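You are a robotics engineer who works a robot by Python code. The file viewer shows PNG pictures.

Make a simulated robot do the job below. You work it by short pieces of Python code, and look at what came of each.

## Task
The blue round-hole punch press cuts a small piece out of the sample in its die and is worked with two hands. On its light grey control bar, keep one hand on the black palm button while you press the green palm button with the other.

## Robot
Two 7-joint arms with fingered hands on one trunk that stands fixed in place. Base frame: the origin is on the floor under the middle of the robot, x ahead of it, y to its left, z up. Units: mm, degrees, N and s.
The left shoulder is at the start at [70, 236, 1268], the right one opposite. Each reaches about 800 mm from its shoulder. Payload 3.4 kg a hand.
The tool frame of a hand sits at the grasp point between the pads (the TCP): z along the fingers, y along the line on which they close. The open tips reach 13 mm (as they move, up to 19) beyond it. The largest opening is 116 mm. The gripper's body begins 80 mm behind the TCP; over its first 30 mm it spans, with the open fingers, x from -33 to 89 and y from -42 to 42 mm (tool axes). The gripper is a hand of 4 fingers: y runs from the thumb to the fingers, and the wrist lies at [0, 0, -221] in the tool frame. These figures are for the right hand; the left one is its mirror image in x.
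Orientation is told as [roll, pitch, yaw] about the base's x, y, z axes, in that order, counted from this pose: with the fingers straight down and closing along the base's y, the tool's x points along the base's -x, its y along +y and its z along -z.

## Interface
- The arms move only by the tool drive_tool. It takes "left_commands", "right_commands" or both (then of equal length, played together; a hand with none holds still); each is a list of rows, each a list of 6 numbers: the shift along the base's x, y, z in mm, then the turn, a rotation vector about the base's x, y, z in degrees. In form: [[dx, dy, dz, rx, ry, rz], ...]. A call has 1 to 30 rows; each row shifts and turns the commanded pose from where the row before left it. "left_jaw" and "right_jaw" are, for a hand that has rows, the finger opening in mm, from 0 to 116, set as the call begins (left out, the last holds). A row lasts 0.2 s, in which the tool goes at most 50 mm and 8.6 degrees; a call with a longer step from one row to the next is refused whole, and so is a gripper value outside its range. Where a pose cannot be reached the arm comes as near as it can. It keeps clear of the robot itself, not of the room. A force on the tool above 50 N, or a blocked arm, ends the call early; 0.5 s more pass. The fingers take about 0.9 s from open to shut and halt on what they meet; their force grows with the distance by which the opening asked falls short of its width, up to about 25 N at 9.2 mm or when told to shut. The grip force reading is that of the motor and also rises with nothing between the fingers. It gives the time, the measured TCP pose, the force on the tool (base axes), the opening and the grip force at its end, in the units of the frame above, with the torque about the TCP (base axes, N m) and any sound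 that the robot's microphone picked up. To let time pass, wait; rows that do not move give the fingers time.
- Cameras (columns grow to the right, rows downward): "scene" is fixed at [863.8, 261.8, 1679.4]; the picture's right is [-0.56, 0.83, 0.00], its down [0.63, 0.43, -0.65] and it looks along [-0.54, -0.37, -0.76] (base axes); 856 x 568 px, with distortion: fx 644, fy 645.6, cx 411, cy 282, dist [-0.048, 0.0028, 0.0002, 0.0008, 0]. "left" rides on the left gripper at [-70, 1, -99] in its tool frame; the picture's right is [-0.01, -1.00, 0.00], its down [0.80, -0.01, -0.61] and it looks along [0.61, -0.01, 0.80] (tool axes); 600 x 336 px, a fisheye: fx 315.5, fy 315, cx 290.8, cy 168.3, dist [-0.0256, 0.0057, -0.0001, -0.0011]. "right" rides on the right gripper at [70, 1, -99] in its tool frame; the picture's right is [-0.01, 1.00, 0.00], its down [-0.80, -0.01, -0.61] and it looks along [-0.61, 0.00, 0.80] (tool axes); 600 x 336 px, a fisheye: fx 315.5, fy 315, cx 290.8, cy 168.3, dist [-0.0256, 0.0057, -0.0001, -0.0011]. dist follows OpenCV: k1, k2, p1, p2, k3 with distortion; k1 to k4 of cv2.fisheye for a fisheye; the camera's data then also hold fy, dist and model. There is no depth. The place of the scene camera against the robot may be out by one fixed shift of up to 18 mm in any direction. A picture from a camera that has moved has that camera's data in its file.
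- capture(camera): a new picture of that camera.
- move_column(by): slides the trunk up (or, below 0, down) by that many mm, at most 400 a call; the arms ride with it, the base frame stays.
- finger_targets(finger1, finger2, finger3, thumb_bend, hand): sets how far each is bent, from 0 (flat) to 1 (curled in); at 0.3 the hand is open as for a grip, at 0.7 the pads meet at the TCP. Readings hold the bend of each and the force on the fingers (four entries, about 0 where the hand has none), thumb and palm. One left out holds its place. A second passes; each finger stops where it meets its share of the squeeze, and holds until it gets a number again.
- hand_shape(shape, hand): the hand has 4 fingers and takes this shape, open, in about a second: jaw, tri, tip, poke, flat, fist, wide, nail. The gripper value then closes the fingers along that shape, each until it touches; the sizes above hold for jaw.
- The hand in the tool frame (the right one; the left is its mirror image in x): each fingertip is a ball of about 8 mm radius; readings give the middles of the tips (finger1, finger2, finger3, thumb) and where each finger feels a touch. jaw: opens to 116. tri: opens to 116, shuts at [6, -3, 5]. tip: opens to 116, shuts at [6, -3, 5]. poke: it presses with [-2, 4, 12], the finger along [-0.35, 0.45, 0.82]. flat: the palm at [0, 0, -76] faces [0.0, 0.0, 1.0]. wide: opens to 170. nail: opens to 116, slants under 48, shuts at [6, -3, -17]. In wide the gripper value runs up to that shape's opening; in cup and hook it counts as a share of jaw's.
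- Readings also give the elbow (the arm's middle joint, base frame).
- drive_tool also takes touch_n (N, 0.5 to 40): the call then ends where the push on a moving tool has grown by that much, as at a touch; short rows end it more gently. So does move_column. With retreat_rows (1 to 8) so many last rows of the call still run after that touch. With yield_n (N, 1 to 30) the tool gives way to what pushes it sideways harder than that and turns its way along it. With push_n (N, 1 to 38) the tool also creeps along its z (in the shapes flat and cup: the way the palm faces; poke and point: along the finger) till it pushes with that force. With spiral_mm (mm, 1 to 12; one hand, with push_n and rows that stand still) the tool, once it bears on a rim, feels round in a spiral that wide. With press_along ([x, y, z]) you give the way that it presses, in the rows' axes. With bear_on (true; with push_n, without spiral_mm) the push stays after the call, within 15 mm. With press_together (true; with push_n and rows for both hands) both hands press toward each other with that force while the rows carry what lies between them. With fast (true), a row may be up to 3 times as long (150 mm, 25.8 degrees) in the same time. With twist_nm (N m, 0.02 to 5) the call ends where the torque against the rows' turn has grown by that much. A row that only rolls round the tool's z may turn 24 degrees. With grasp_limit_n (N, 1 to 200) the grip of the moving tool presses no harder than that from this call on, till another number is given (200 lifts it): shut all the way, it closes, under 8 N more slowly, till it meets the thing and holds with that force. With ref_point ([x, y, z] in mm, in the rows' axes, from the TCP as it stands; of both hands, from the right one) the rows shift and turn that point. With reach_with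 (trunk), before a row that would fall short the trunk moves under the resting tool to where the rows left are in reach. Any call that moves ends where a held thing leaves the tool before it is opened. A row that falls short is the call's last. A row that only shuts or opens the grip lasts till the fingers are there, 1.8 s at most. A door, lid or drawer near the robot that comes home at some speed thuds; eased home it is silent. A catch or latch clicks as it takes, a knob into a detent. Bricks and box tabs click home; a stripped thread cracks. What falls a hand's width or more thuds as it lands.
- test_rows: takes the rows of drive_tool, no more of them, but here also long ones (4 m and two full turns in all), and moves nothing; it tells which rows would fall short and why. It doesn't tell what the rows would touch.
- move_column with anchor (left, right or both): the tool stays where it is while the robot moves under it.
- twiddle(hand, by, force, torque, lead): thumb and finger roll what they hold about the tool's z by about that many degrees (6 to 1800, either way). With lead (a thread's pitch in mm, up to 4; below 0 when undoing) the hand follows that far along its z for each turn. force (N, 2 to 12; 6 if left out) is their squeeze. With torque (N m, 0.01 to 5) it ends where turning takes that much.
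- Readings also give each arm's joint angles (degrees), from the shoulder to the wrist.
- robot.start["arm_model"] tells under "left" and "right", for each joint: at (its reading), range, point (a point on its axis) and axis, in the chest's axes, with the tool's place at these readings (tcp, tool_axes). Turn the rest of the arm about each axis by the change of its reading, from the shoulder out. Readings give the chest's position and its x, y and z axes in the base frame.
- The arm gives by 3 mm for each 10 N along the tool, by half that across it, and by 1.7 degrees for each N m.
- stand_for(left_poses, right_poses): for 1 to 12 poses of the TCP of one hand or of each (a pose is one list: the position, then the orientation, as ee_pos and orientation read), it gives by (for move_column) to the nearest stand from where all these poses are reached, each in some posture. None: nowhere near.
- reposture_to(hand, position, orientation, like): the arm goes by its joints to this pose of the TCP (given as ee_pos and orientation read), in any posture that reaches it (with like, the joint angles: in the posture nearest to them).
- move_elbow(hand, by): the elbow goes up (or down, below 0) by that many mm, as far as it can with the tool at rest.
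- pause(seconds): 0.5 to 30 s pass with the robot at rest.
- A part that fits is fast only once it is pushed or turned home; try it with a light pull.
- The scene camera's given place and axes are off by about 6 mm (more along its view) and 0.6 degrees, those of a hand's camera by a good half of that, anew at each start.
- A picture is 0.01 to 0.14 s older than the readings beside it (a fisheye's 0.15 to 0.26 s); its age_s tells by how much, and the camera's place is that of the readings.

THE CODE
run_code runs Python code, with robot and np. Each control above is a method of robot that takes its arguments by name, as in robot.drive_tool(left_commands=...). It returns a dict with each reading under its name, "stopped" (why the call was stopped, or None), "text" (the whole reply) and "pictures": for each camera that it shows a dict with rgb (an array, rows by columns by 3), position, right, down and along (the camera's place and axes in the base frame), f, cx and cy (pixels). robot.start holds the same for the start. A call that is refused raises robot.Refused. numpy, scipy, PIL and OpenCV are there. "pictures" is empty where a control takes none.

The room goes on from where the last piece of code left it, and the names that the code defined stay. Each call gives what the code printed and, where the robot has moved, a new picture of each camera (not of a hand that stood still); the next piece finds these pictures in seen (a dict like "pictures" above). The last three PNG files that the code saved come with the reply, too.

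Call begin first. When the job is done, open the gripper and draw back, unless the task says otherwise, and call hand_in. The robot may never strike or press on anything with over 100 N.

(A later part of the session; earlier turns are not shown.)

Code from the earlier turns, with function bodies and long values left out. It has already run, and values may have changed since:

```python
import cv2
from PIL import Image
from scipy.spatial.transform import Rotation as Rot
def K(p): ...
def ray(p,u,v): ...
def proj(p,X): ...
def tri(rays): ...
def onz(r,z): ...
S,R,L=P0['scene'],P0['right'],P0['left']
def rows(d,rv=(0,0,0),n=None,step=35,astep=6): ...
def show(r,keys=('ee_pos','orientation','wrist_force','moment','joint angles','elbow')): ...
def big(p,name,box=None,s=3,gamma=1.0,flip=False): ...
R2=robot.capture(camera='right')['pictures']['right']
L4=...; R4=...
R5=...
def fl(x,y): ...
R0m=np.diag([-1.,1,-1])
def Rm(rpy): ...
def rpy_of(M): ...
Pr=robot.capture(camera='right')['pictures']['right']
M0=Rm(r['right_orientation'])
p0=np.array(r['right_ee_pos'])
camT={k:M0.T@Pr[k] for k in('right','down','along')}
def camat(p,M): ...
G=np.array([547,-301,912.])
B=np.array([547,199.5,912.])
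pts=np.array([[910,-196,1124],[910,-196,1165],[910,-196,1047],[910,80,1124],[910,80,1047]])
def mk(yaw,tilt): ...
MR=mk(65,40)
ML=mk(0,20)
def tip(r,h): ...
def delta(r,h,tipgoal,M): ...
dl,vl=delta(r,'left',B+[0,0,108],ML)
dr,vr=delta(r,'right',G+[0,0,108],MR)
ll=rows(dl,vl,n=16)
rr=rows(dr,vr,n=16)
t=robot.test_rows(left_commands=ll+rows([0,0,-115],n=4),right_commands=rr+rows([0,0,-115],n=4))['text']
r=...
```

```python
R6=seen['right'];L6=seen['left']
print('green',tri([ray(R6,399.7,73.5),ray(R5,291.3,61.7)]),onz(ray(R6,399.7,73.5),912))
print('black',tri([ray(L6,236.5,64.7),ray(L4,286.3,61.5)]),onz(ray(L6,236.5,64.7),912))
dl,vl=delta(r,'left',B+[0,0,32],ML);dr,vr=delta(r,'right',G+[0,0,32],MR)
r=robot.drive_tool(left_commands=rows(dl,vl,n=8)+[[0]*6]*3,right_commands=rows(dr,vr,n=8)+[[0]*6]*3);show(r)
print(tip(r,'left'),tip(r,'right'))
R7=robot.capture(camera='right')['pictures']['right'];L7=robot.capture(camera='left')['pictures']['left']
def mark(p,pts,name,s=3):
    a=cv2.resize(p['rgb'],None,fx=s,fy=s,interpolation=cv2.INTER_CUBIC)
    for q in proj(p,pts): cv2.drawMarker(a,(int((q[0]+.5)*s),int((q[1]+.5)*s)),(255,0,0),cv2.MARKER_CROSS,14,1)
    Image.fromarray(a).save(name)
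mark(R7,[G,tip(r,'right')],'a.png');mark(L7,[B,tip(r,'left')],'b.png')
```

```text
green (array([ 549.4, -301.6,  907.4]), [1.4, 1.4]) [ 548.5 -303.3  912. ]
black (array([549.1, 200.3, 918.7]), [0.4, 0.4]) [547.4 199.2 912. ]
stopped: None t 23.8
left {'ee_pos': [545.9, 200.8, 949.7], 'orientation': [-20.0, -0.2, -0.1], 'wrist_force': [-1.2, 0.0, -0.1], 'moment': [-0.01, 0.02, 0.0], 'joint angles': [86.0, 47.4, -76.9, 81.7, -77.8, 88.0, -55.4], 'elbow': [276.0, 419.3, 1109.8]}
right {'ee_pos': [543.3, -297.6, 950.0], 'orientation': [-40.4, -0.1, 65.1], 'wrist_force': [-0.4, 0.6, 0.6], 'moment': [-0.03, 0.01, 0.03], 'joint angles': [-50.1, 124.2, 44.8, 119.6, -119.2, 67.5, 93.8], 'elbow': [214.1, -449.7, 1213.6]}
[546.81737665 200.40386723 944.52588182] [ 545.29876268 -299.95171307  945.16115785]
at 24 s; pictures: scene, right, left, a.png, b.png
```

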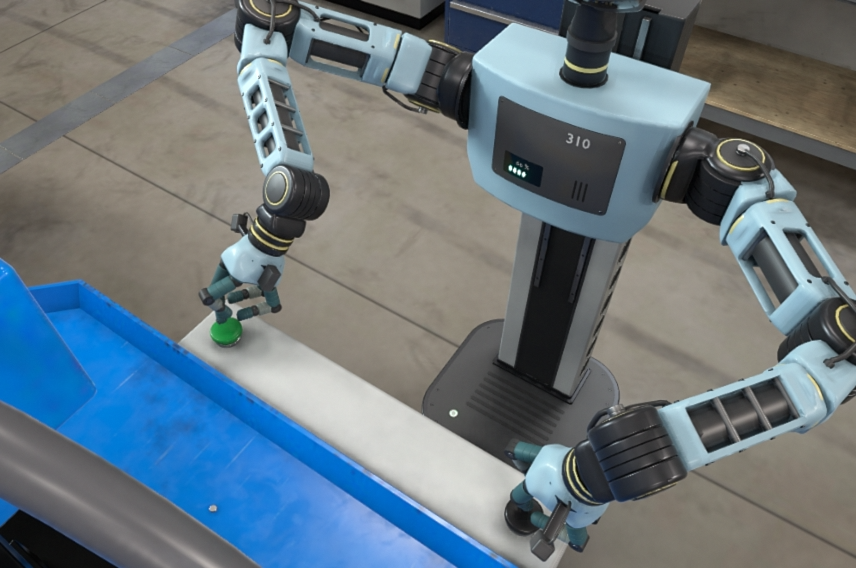

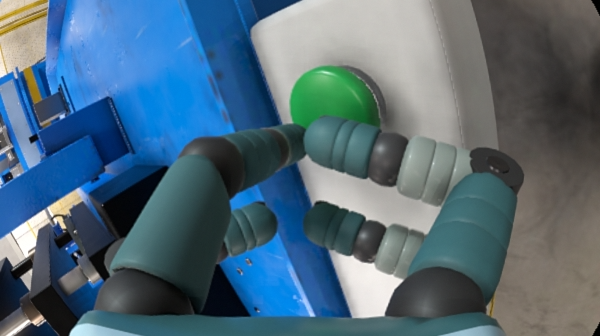

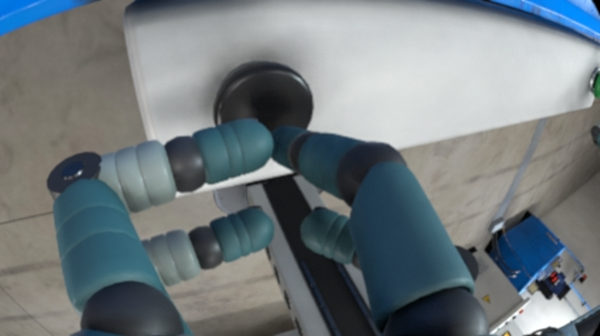

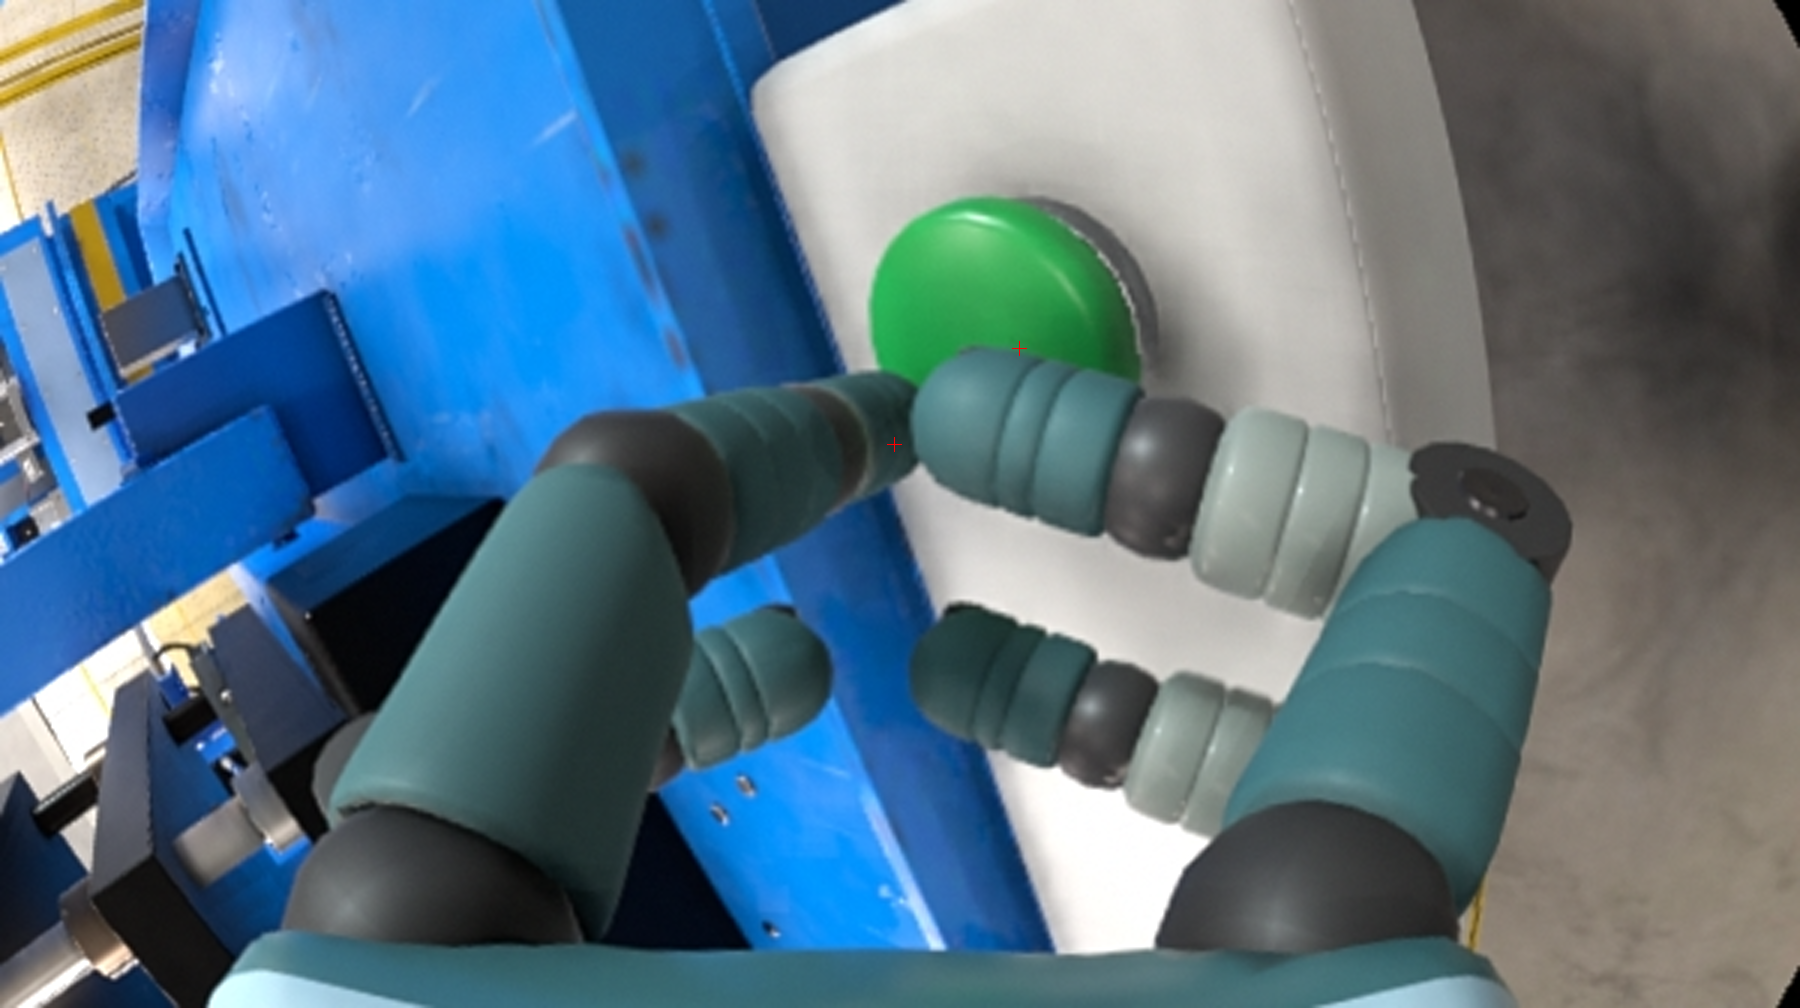

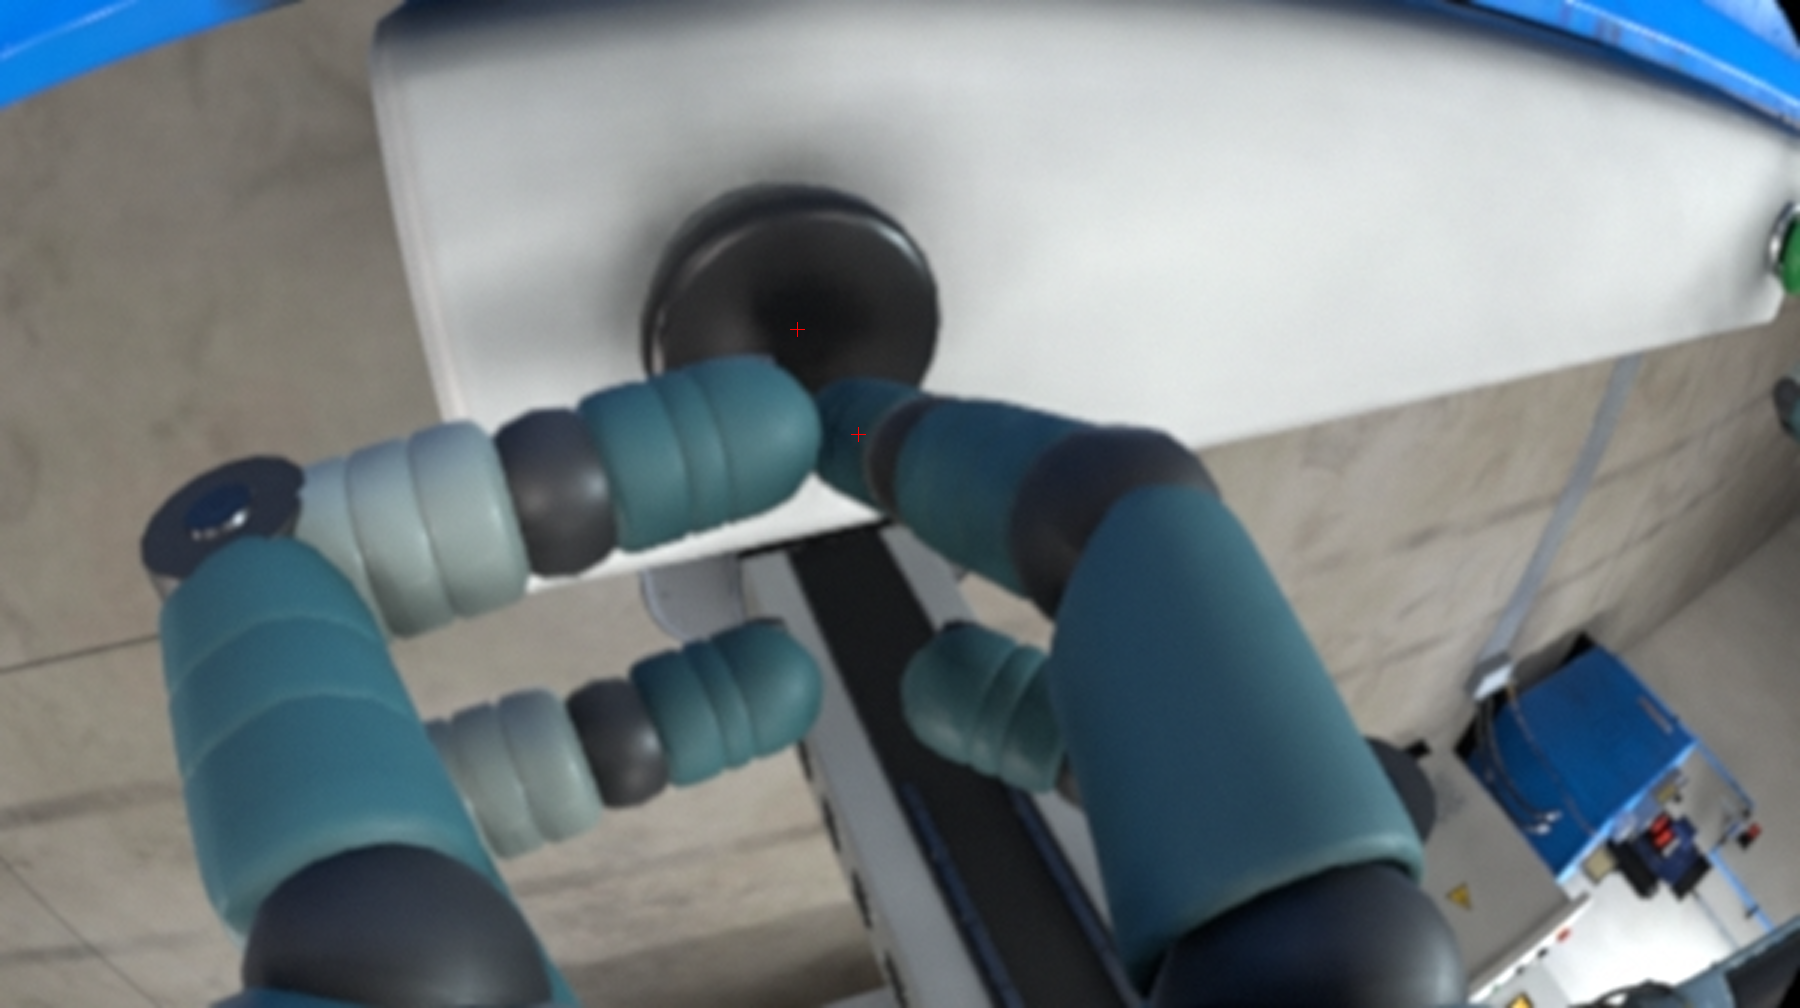

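```python
Z=[[0]*6]
r=robot.drive_tool(left_commands=rows([0.5,-0.7,-10],n=4)+Z*2,right_commands=rows([2.5,-1.5,-10],n=4)+Z*2);show(r,('wrist_force',))
print(tip(r,'left'),tip(r,'right'))
r=robot.drive_tool(left_commands=rows([0,0,-18],n=30),touch_n=2);show(r,('wrist_force','finger forces'))
print(tip(r,'left'),tip(r,'right'))
r=robot.pause(seconds=0.6);show(r,('wrist_force','finger forces','fingertips'))
print(tip(r,'left'),tip(r,'right'))
```

```text
stopped: None t 25.3
left {'wrist_force': [-0.3, 0.3, 0.0]}
right {'wrist_force': [-0.6, 0.5, 1.0]}
[547.82571295 198.80223519 935.22749203] [ 548.74074408 -302.28874334  933.65568192]
stopped: stopped in row 8 (left hand): the force on the tool changed by as much as was asked; the commanded pose now lies on the row's line, as far along as the tool got t 27.4
left {'wrist_force': [0.2, 1.0, 0.9], 'finger forces': [0.1, 0.0, 0.1, 0.1, 1.1, 0.0]}
right {'wrist_force': [-0.2, -0.2, 0.7], 'finger forces': [0.0, 0.1, 0.1, 0.0, 0.1, 0.1]}
[546.52666958 200.35343286 932.51150723] [ 548.84074408 -302.08874334  933.45568192]
stopped: None t 28.0
left {'wrist_force': [0.2, 0.6, 0.6], 'finger forces': [0.0, 0.0, 0.1, 0.0, 0.7, 0.0], 'fingertips': [[-19.0, 11.4, -21.3], [19.0, 13.1, -21.1], [18.9, -12.7, -21.3], [-1.2, -1.5, 5.7]]}
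right {'wrist_force': [0.3, 0.1, -0.1], 'finger forces': [0.0, 0.0, 0.0, 0.0, 0.1, 0.1], 'fingertips': [[18.7, 12.6, -21.3], [-19.1, 12.8, -20.8], [-18.3, -13.7, -21.2], [1.3, 1.0, 5.5]]}
[547.50516597 196.93671895 932.66100056] [ 548.94074408 -302.18874334  933.55568192]
at 28 s; pictures: scene, right, left
```

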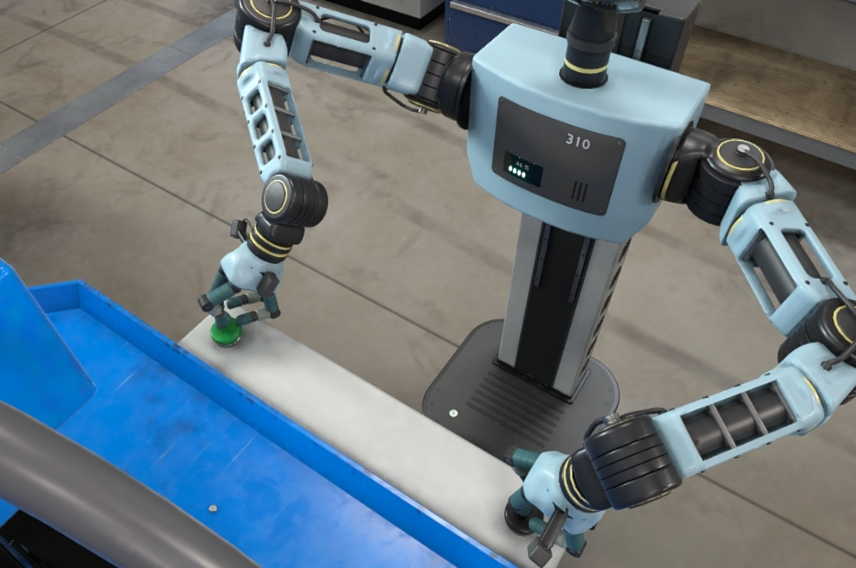

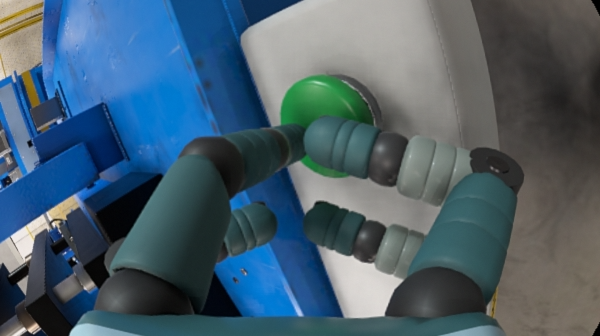

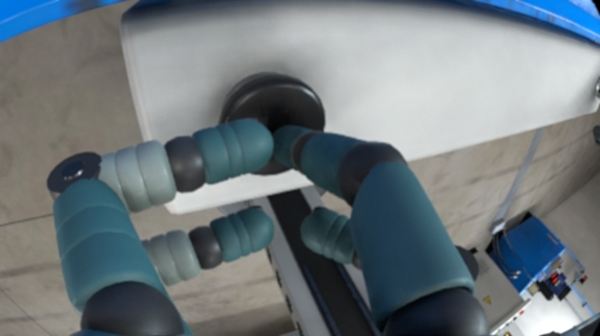

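```python
def brief(r):
    s=[l for l in r['text'].splitlines() if any(w in l.lower() for w in('sound','hear','microph','click','thud'))]
    print(r['time_s'],'L',r['left_ee_pos'],tip(r,'left').round(1),r['left_wrist_force'],r['left_finger forces'],'| R',tip(r,'right').round(1),r['right_wrist_force'],r['right_finger forces'],r['stopped'],s)
for i in range(12):
    r=robot.drive_tool(left_commands=[[0,0,-1.5,0,0,0]]+Z*3);brief(r)
    if r['stopped'] or r['left_wrist_force'][2]>14: break
print(r['text'])
```

```text
29.0 L [545.1, 200.2, 936.0] [546.5 197.9 930.3] [0.4, -0.4, 1.9] [0.0, 0.0, 0.0, 0.0, 2.6, 0.1] | R [ 548.8 -302.4  933.5] [-0.1, -0.3, 0.7] [0.1, 0.1, 0.0, 0.1, 0.1, 0.1] None []
30.4 L [546.6, 198.9, 935.6] [547.8 198.  929. ] [-1.0, -0.2, 3.5] [0.1, 0.1, 0.1, 0.1, 3.5, 0.0] | R [ 548.6 -302.3  933.6] [0.7, 0.5, 0.4] [0.0, 0.0, 0.0, 0.1, 0.0, 0.0] None ['heard: click']
31.4 L [545.7, 200.3, 934.2] [546.9 199.4 927.6] [0.8, -0.4, 3.6] [0.1, 0.0, 0.1, 0.0, 4.0, 0.0] | R [ 548.8 -302.4  933.5] [0.2, -0.3, 0.9] [0.0, 0.0, 0.0, 0.0, 0.0, 0.0] None []
32.3 L [545.6, 199.8, 933.7] [546.8 198.9 927.1] [1.4, -1.6, 3.7] [0.0, 0.0, 0.0, 0.1, 4.7, 0.0] | R [ 548.7 -302.5  933.6] [0.1, -0.2, 0.6] [0.0, 0.1, 0.0, 0.0, 0.0, 0.1] None []
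33.4 L [545.9, 200.1, 933.5] [547.2 197.7 927.7] [-2.9, 0.5, 7.9] [0.0, 0.0, 0.1, 0.0, 7.7, 0.1] | R [ 548.2 -302.3  933.8] [0.0, -0.3, -0.2] [0.0, 0.0, 0.1, 0.1, 0.0, 0.0] None []
34.5 L [545.9, 200.3, 933.6] [547.2 197.9 927.8] [-0.2, 1.5, 10.8] [0.1, 0.1, 0.0, 0.0, 10.5, 0.0] | R [ 548.4 -302.4  933.8] [0.3, -0.6, 0.7] [0.0, 0.0, 0.0, 0.0, 0.0, 0.0] None []
35.4 L [545.9, 199.9, 933.6] [546.9 198.8 927.1] [-0.2, 1.3, 12.7] [0.0, 0.0, 0.0, 0.0, 12.6, 0.0] | R [ 548.1 -302.6  935. ] [0.5, -0.6, -0.2] [0.0, 0.0, 0.0, 0.0, 0.0, 0.0] None []
36.3 L [545.9, 199.7, 933.5] [546.9 198.6 927. ] [0.3, 2.0, 17.2] [0.1, 0.1, 0.0, 0.0, 16.6, 0.0] | R [ 547.9 -302.7  935.1] [0.1, 1.2, -0.1] [0.0, 0.0, 0.0, 0.1, 0.1, 0.0] None []
time_s: 36.3
left_ee_pos: [545.9, 199.7, 933.5]
left_orientation: [-20.2, -0.6, -0.1]
left_wrist_force: [0.3, 2.0, 17.2]
left_mean force: [0.19, 1.65, 16.52]
left_moment: [-0.06, -0.06, 0.02]
left_opening: 0.2
left_finger_force: 0.1
left_shape: poke
left_bend: [0.73, 0.73, 0.73, 0.29]
left_finger forces: [0.1, 0.1, 0.0, 0.0, 16.6, 0.0]
left_fingertips: [[-19.0, 11.4, -21.3], [19.0, 13.1, -21.1], [18.9, -12.7, -21.3], [-0.9, 1.2, 6.5]]
left_touch: [-, -, -, [-2.0, -0.5, 15.7]]
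left_joint angles: [85.5, 47.5, -79.4, 81.3, -77.5, 84.9, -56.7]
left_elbow: [273.1, 419.7, 1108.6]
right_ee_pos: [546.0, -300.3, 939.9]
right_orientation: [-40.1, 0.3, 64.6]
right_wrist_force: [0.1, 1.2, -0.1]
right_mean force: [0.0, 0.09, -0.34]
right_moment: [-0.01, -0.02, 0.01]
right_opening: 0.0
right_finger_force: 0.0
right_shape: poke
right_bend: [0.73, 0.73, 0.73, 0.28]
right_finger forces: [0.0, 0.0, 0.0, 0.1, 0.1, 0.0]
right_fingertips: [[18.7, 12.6, -21.3], [-19.1, 12.8, -20.8], [-18.3, -13.7, -21.2], [1.3, 1.0, 5.5]]
right_joint angles: [-49.8, 126.6, 42.0, 118.1, -119.2, 65.4, 95.4]
right_elbow: [219.0, -444.6, 1214.0]
left joints allow a turn about the tool's z of: [110.0, -230.0]
trunk travel left (down, up): [-625.0, 315.0]
chest position: [1.2, -1.1, 1118.5]
chest axes: [[1.0, 0.0, -0.0006], [0.0, 1.0, 0.0005], [0.0006, -0.0005, 1.0]]
at 36 s; pictures: scene, left
```

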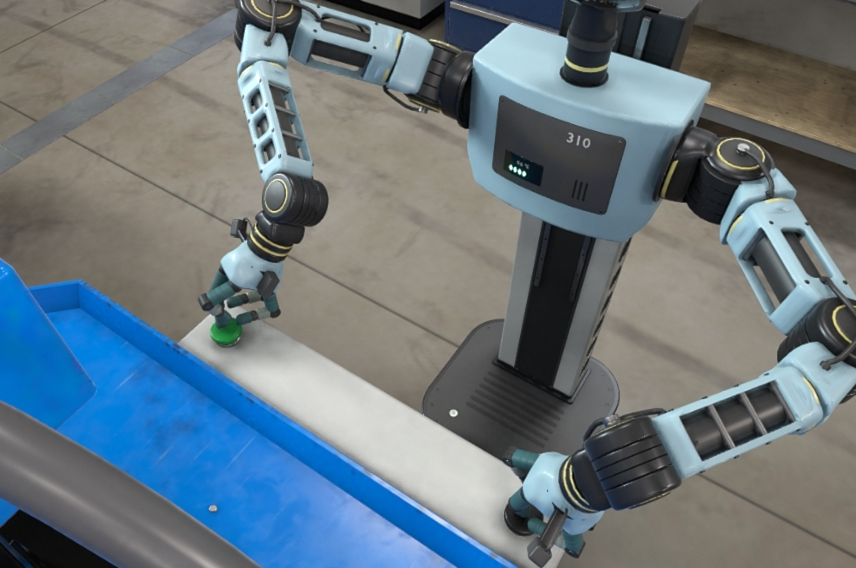

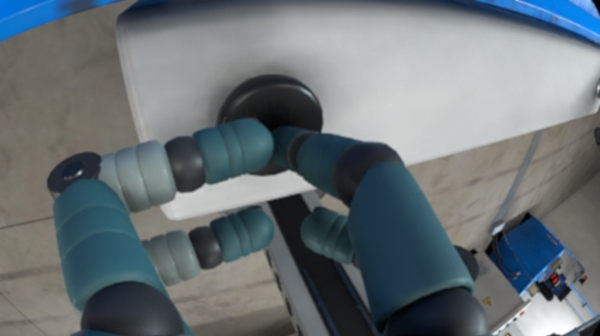

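```python
film=[]
def snap():
    c=robot.capture(camera='right');film.append((c.get('time_s'),c['pictures']['right']['rgb']))
    s=[l for l in c['text'].splitlines() if 'heard' in l]
    if s: print('cap',c.get('time_s'),s)
def sheet(name,fr,box=(0,170,150,336),s=2,cols=6):
    ims=[]
    for t,a in fr:
        a=a[box[1]:box[3],box[0]:box[2]];a=(255*(a/255.)**0.7).astype(np.uint8)
        a=cv2.resize(a,None,fx=s,fy=s,interpolation=cv2.INTER_CUBIC)
        cv2.putText(a,str(t),(5,20),0,0.7,(255,0,0),2);ims.append(a)
    while len(ims)%cols: ims.append(np.zeros_like(ims[0]))
    Image.fromarray(np.vstack([np.hstack(ims[i:i+cols]) for i in range(0,len(ims),cols)])).save(name)
snap()
r=robot.drive_tool(right_commands=rows([0,0,-10.5],n=4));brief(r);snap()
for i in range(12):
    r=robot.pause(seconds=0.5);brief(r);snap()
sheet('a.png',film)
```

```text
37.7 L [546.0, 200.0, 933.8] [547.  198.9 927.3] [1.4, 2.3, 16.5] [0.0, 0.0, 0.1, 0.0, 16.7, 0.1] | R [ 547.8 -300.9  926.1] [-0.5, -0.4, 3.9] [0.1, 0.0, 0.0, 0.0, 4.1, 0.0] None ['heard: click']
38.2 L [544.2, 200.1, 933.2] [545.2 198.  927.5] [0.7, 2.5, 15.2] [0.0, 0.1, 0.0, 0.1, 15.5, 0.0] | R [ 547.5 -300.8  926. ] [-1.2, -1.3, 3.9] [0.0, 0.0, 0.0, 0.0, 4.2, 0.0] None []
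38.7 L [543.9, 199.9, 932.8] [546.1 197.1 927.8] [0.5, 3.3, 16.2] [0.0, 0.1, 0.0, 0.1, 16.5, 0.1] | R [ 547.8 -300.8  926.2] [0.2, 0.0, 4.3] [0.0, 0.0, 0.1, 0.0, 4.0, 0.0] None []
39.2 L [546.5, 199.9, 933.3] [547.3 197.3 927.8] [0.1, 1.2, 17.5] [0.0, 0.0, 0.0, 0.1, 17.4, 0.0] | R [ 548.1 -301.   926. ] [0.8, -0.2, 4.2] [0.0, 0.0, 0.0, 0.0, 4.2, 0.0] None []
39.8 L [546.5, 200.2, 933.3] [547.3 197.6 927.8] [1.3, 2.6, 18.3] [0.0, 0.0, 0.0, 0.1, 17.4, 0.0] | R [ 548.1 -301.   926. ] [-0.3, -0.5, 3.8] [0.0, 0.0, 0.0, 0.1, 4.2, 0.0] None []
40.3 L [546.2, 200.4, 933.0] [547.  197.8 927.5] [0.6, 1.5, 16.4] [0.0, 0.0, 0.0, 0.0, 16.1, 0.0] | R [ 548. -301.  926.] [0.6, 0.3, 4.4] [0.1, 0.0, 0.0, 0.0, 4.3, 0.1] None []
40.8 L [546.0, 199.9, 932.8] [546.8 197.3 927.3] [0.5, 0.3, 16.7] [0.1, 0.0, 0.1, 0.0, 16.4, 0.1] | R [ 548.  -301.1  926.1] [1.1, -0.1, 3.4] [0.0, 0.0, 0.0, 0.1, 4.2, 0.0] None []
41.3 L [546.4, 199.7, 933.4] [547.5 198.  927.1] [1.1, 1.7, 17.5] [0.0, 0.0, 0.1, 0.0, 17.5, 0.0] | R [ 548.1 -301.1  926. ] [0.0, -1.2, 3.7] [0.1, 0.0, 0.0, 0.1, 4.4, 0.0] None []
41.8 L [546.4, 200.0, 933.3] [547.  198.1 927.6] [1.2, 2.7, 17.6] [0.0, 0.1, 0.0, 0.0, 17.1, 0.0] | R [ 548.1 -301.1  926. ] [-0.1, -1.8, 4.3] [0.1, 0.0, 0.1, 0.1, 4.4, 0.0] None []
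42.3 L [546.0, 199.8, 932.9] [546.6 197.9 927.2] [0.3, 1.9, 15.4] [0.0, 0.0, 0.0, 0.0, 16.0, 0.0] | R [ 548.1 -301.1  926.1] [0.5, 0.3, 3.1] [0.0, 0.1, 0.1, 0.0, 4.2, 0.0] None []
42.8 L [546.2, 199.7, 933.1] [546.8 197.8 927.4] [1.3, 2.2, 16.6] [0.0, 0.0, 0.1, 0.0, 16.9, 0.1] | R [ 548.1 -301.1  926.1] [0.5, -0.3, 4.6] [0.0, 0.1, 0.0, 0.0, 4.3, 0.1] None []
43.3 L [546.2, 199.7, 933.1] [546.8 197.8 927.4] [0.6, 1.9, 17.1] [0.0, 0.0, 0.0, 0.0, 16.9, 0.0] | R [ 548.1 -301.1  926.1] [0.4, -1.0, 4.6] [0.0, 0.0, 0.1, 0.1, 4.3, 0.0] None []
43.8 L [546.2, 199.9, 933.1] [546.8 198.  927.4] [1.3, 1.7, 17.4] [0.1, 0.0, 0.0, 0.0, 16.7, 0.1] | R [ 548.1 -301.1  926.1] [0.7, -0.1, 5.0] [0.0, 0.0, 0.0, 0.0, 4.3, 0.0] None []
at 44 s; pictures: scene, right, a.png
```

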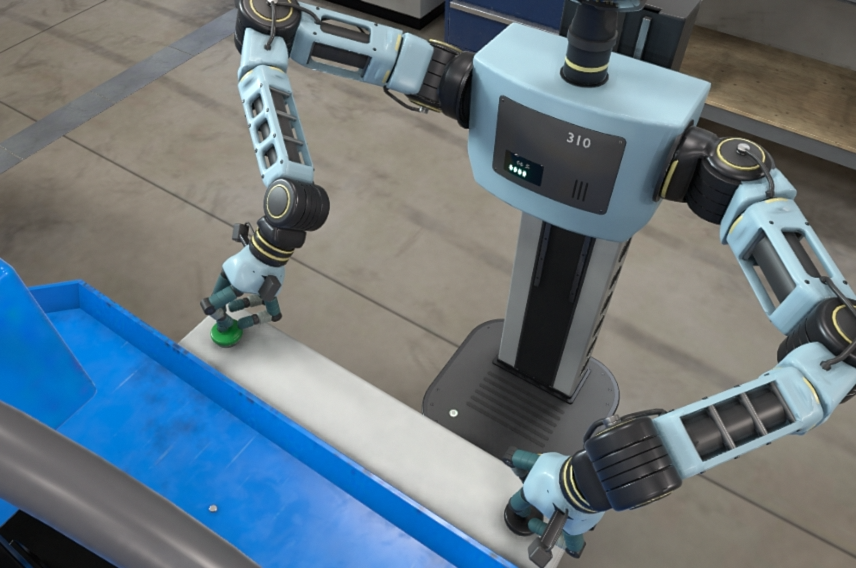

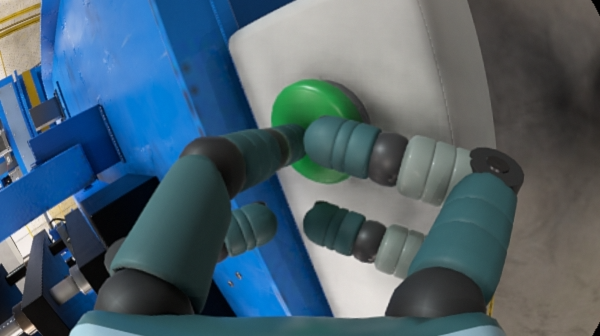

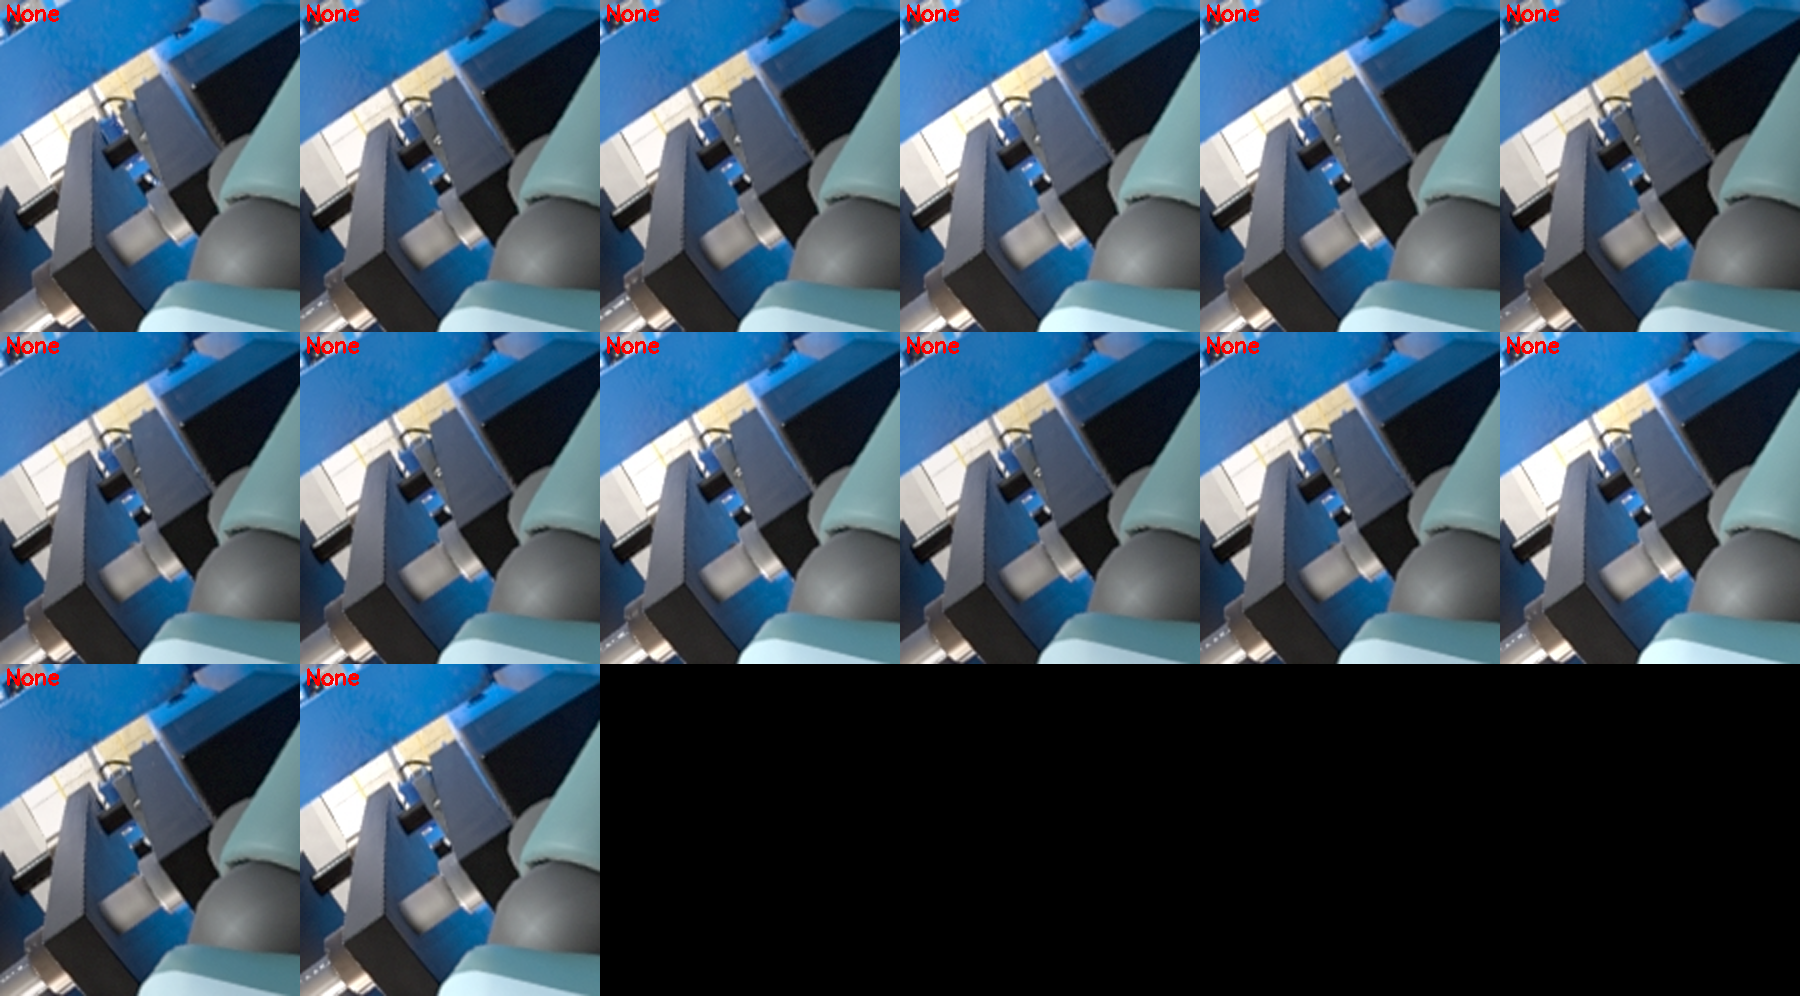

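```python
film1=film;film=[]
snap()
r=robot.drive_tool(right_commands=rows([0,0,-2.5],n=2));brief(r);snap()
for i in range(4):
    r=robot.pause(seconds=0.5);brief(r);snap()
ref=film1[-1][1].astype(float)
out=[]
for i,(t,a) in enumerate(film1[1:]):
    a=a.astype(float);a*=ref.mean((0,1))/a.mean((0,1))
    d=np.abs(cv2.GaussianBlur(a-ref,(0,0),0.8)).max(2)
    print(i,d[170:336,0:110].max().round(),(d>25).sum())
sheet('a.png',[(i,a) for i,(t,a) in enumerate([film1[k] for k in (0,1,2,3,4,13)]+film)],box=(20,200,95,290),s=4)
```

```text
44.5 L [546.3, 199.8, 933.4] [546.9 198.8 926.5] [2.4, 2.5, 17.7] [0.0, 0.0, 0.0, 0.1, 17.1, 0.0] | R [ 548.7 -302.   925.7] [-0.3, -0.4, 5.4] [0.1, 0.0, 0.0, 0.0, 5.7, 0.0] None []
45.0 L [546.3, 200.1, 933.3] [547.  197.9 927.4] [1.6, 3.0, 16.5] [0.0, 0.1, 0.0, 0.0, 17.0, 0.1] | R [ 548.5 -301.9  925.7] [-0.5, -1.7, 5.9] [0.1, 0.0, 0.0, 0.0, 5.9, 0.0] None []
45.5 L [546.3, 198.8, 933.0] [547.  196.6 927.1] [1.1, 1.3, 15.4] [0.0, 0.0, 0.0, 0.1, 15.6, 0.1] | R [ 548.5 -301.9  925.7] [-0.8, -1.6, 6.3] [0.1, 0.0, 0.0, 0.0, 6.5, 0.0] None []
46.0 L [546.3, 198.7, 932.9] [548.5 196.6 927.5] [0.9, 0.9, 16.8] [0.0, 0.1, 0.1, 0.0, 16.0, 0.0] | R [ 548.4 -302.   926. ] [0.1, -1.4, 7.3] [0.0, 0.0, 0.0, 0.0, 6.7, 0.0] None []
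46.5 L [546.3, 199.5, 932.9] [547.3 198.4 926.6] [2.8, 2.2, 18.1] [0.1, 0.0, 0.0, 0.1, 17.3, 0.0] | R [ 548.2 -302.4  925.1] [-0.8, -1.1, 7.8] [0.0, 0.1, 0.0, 0.1, 7.0, 0.0] None []
0 60.0 1361
1 59.0 1565
2 49.0 1230
3 49.0 1321
4 62.0 1013
5 57.0 475
6 54.0 41
7 43.0 24
8 51.0 218
9 47.0 12
10 57.0 74
11 61.0 486
12 0.0 0
at 47 s; pictures: scene, a.png
```

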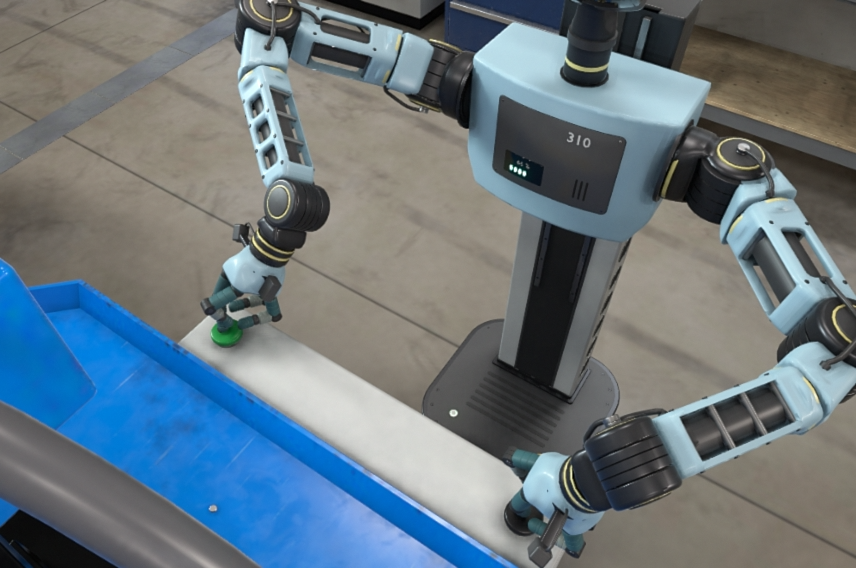

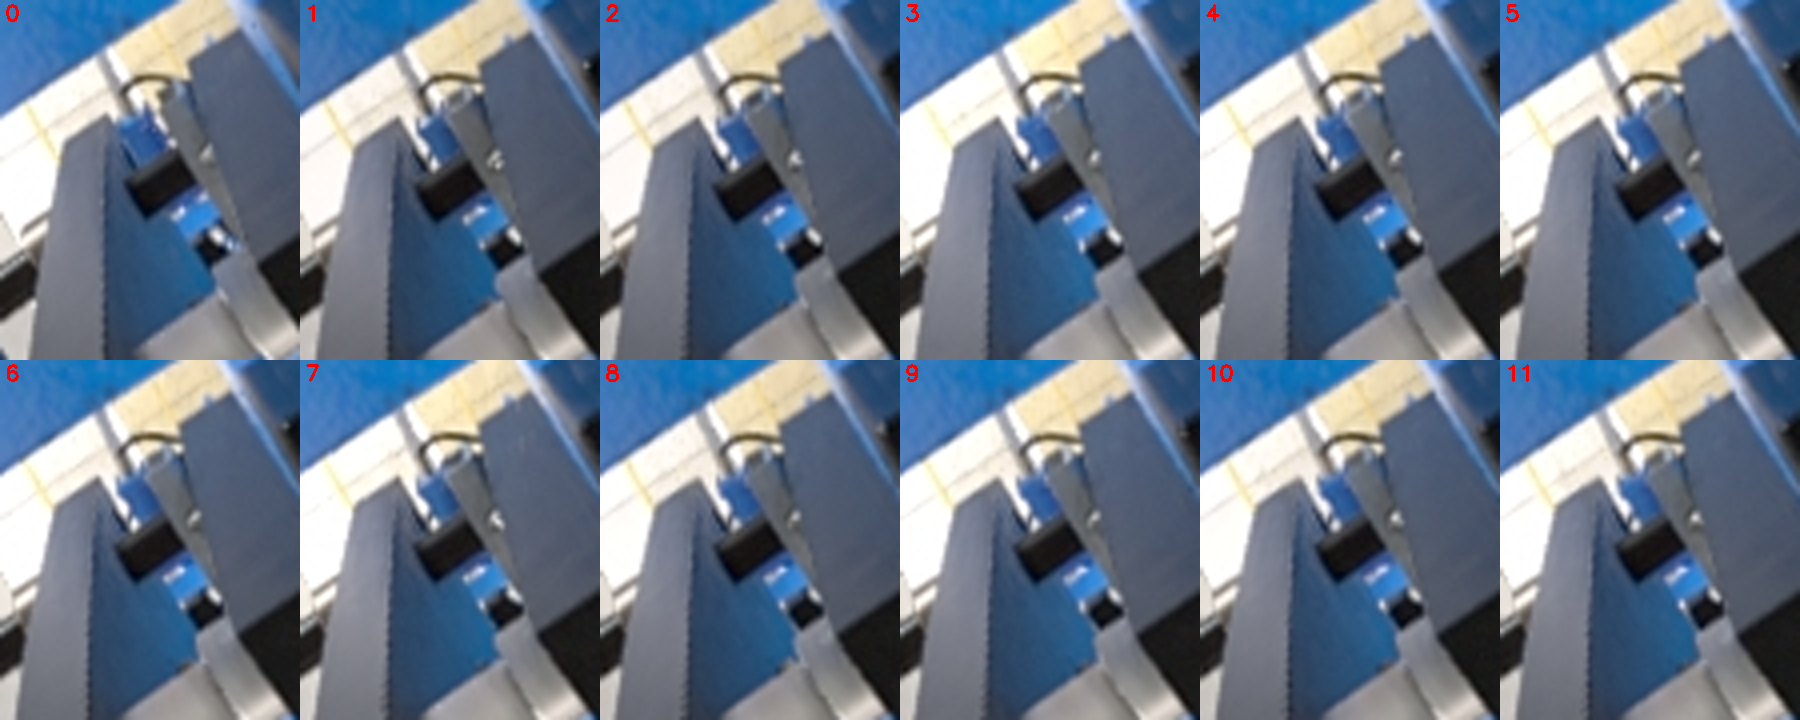

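```python
film=[]
r=robot.drive_tool(right_commands=rows([0,0,16],n=2));brief(r);snap()
for i in range(2):
    r=robot.pause(seconds=0.5);brief(r);snap()
r=robot.drive_tool(left_commands=rows([0,0,16],n=2));brief(r);snap()
for i in range(8):
    r=robot.pause(seconds=0.5);brief(r);snap()
sheet('a.png',[(i,a) for i,(t,a) in enumerate(film)])
Sn=robot.capture(camera='scene')['pictures']['scene']
big(Sn,'b.png',(0,250,600,568),3,0.7)
```

```text
48.4 L [546.1, 199.5, 932.6] [547.5 197.5 927.5] [1.1, 1.5, 16.7] [0.0, 0.1, 0.0, 0.0, 17.1, 0.0] | R [ 549.6 -301.6  937.5] [0.3, -0.6, 0.1] [0.1, 0.0, 0.1, 0.1, 0.0, 0.1] None []
48.9 L [546.1, 199.5, 932.6] [547.5 197.5 927.5] [1.0, 2.1, 17.3] [0.0, 0.0, 0.0, 0.1, 17.0, 0.1] | R [ 549.9 -301.6  937.5] [0.4, -0.2, 0.0] [0.0, 0.0, 0.1, 0.1, 0.0, 0.0] None []
49.4 L [546.1, 199.5, 932.6] [547.5 197.5 927.5] [0.5, 0.2, 17.3] [0.1, 0.0, 0.0, 0.0, 17.2, 0.0] | R [ 549.9 -301.6  937.5] [-0.3, 0.2, 0.7] [0.0, 0.0, 0.0, 0.0, 0.0, 0.1] None []
50.3 L [547.3, 198.3, 941.0] [548.9 196.7 935.3] [0.1, 0.2, 0.9] [0.1, 0.0, 0.0, 0.1, 0.1, 0.0] | R [ 550.8 -300.2  937.2] [0.0, 0.2, -0.4] [0.0, 0.1, 0.0, 0.1, 0.0, 0.0] None []
50.8 L [546.9, 198.7, 941.2] [547.8 196.6 935.2] [0.3, 0.2, 0.7] [0.0, 0.0, 0.1, 0.0, 0.0, 0.1] | R [ 550.8 -300.1  937.1] [0.3, 0.0, 0.6] [0.0, 0.0, 0.0, 0.0, 0.0, 0.0] None []
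51.3 L [546.9, 198.7, 941.1] [547.8 196.6 935.1] [-0.3, 0.6, -0.2] [0.1, 0.0, 0.0, 0.0, 0.0, 0.0] | R [ 550.8 -300.1  937. ] [0.0, 0.4, -0.2] [0.0, 0.0, 0.0, 0.0, 0.1, 0.0] None []
51.8 L [546.9, 198.7, 941.1] [547.8 196.6 935.1] [0.8, 0.1, -0.1] [0.0, 0.0, 0.1, 0.0, 0.0, 0.1] | R [ 550.8 -300.1  936.9] [0.9, -0.2, 0.0] [0.0, 0.1, 0.0, 0.0, 0.1, 0.0] None []
52.4 L [546.9, 198.7, 941.0] [547.8 196.6 935. ] [-1.2, -0.1, -0.5] [0.1, 0.0, 0.1, 0.0, 0.0, 0.0] | R [ 550.8 -300.1  936.9] [-0.6, 0.8, 0.0] [0.1, 0.1, 0.0, 0.0, 0.0, 0.0] None []
52.9 L [546.9, 198.7, 941.0] [547.8 196.6 935. ] [-0.7, -0.2, -0.1] [0.0, 0.0, 0.1, 0.1, 0.1, 0.0] | R [ 550.8 -300.1  936.9] [0.0, 0.0, 0.3] [0.0, 0.0, 0.1, 0.0, 0.0, 0.0] None []
53.4 L [546.9, 198.7, 941.0] [547.8 196.6 935. ] [-0.1, 0.3, 0.6] [0.0, 0.1, 0.0, 0.0, 0.0, 0.1] | R [ 550.8 -300.1  936.8] [-0.6, 0.5, -0.3] [0.0, 0.1, 0.0, 0.1, 0.1, 0.0] None []
53.9 L [546.9, 198.7, 940.9] [547.8 196.6 934.9] [-0.3, 0.6, 0.5] [0.0, 0.0, 0.1, 0.0, 0.0, 0.0] | R [ 550.8 -300.1  936.8] [-0.5, -1.3, -0.7] [0.1, 0.0, 0.0, 0.0, 0.0, 0.0] None []
54.4 L [546.9, 198.7, 940.9] [547.8 196.6 934.9] [-0.2, 0.2, -0.4] [0.1, 0.1, 0.1, 0.0, 0.0, 0.0] | R [ 550.8 -300.1  936.8] [-0.9, -0.1, -0.1] [0.0, 0.1, 0.1, 0.0, 0.1, 0.0] None []
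at 54 s; pictures: scene, right, left, a.png, b.png
```

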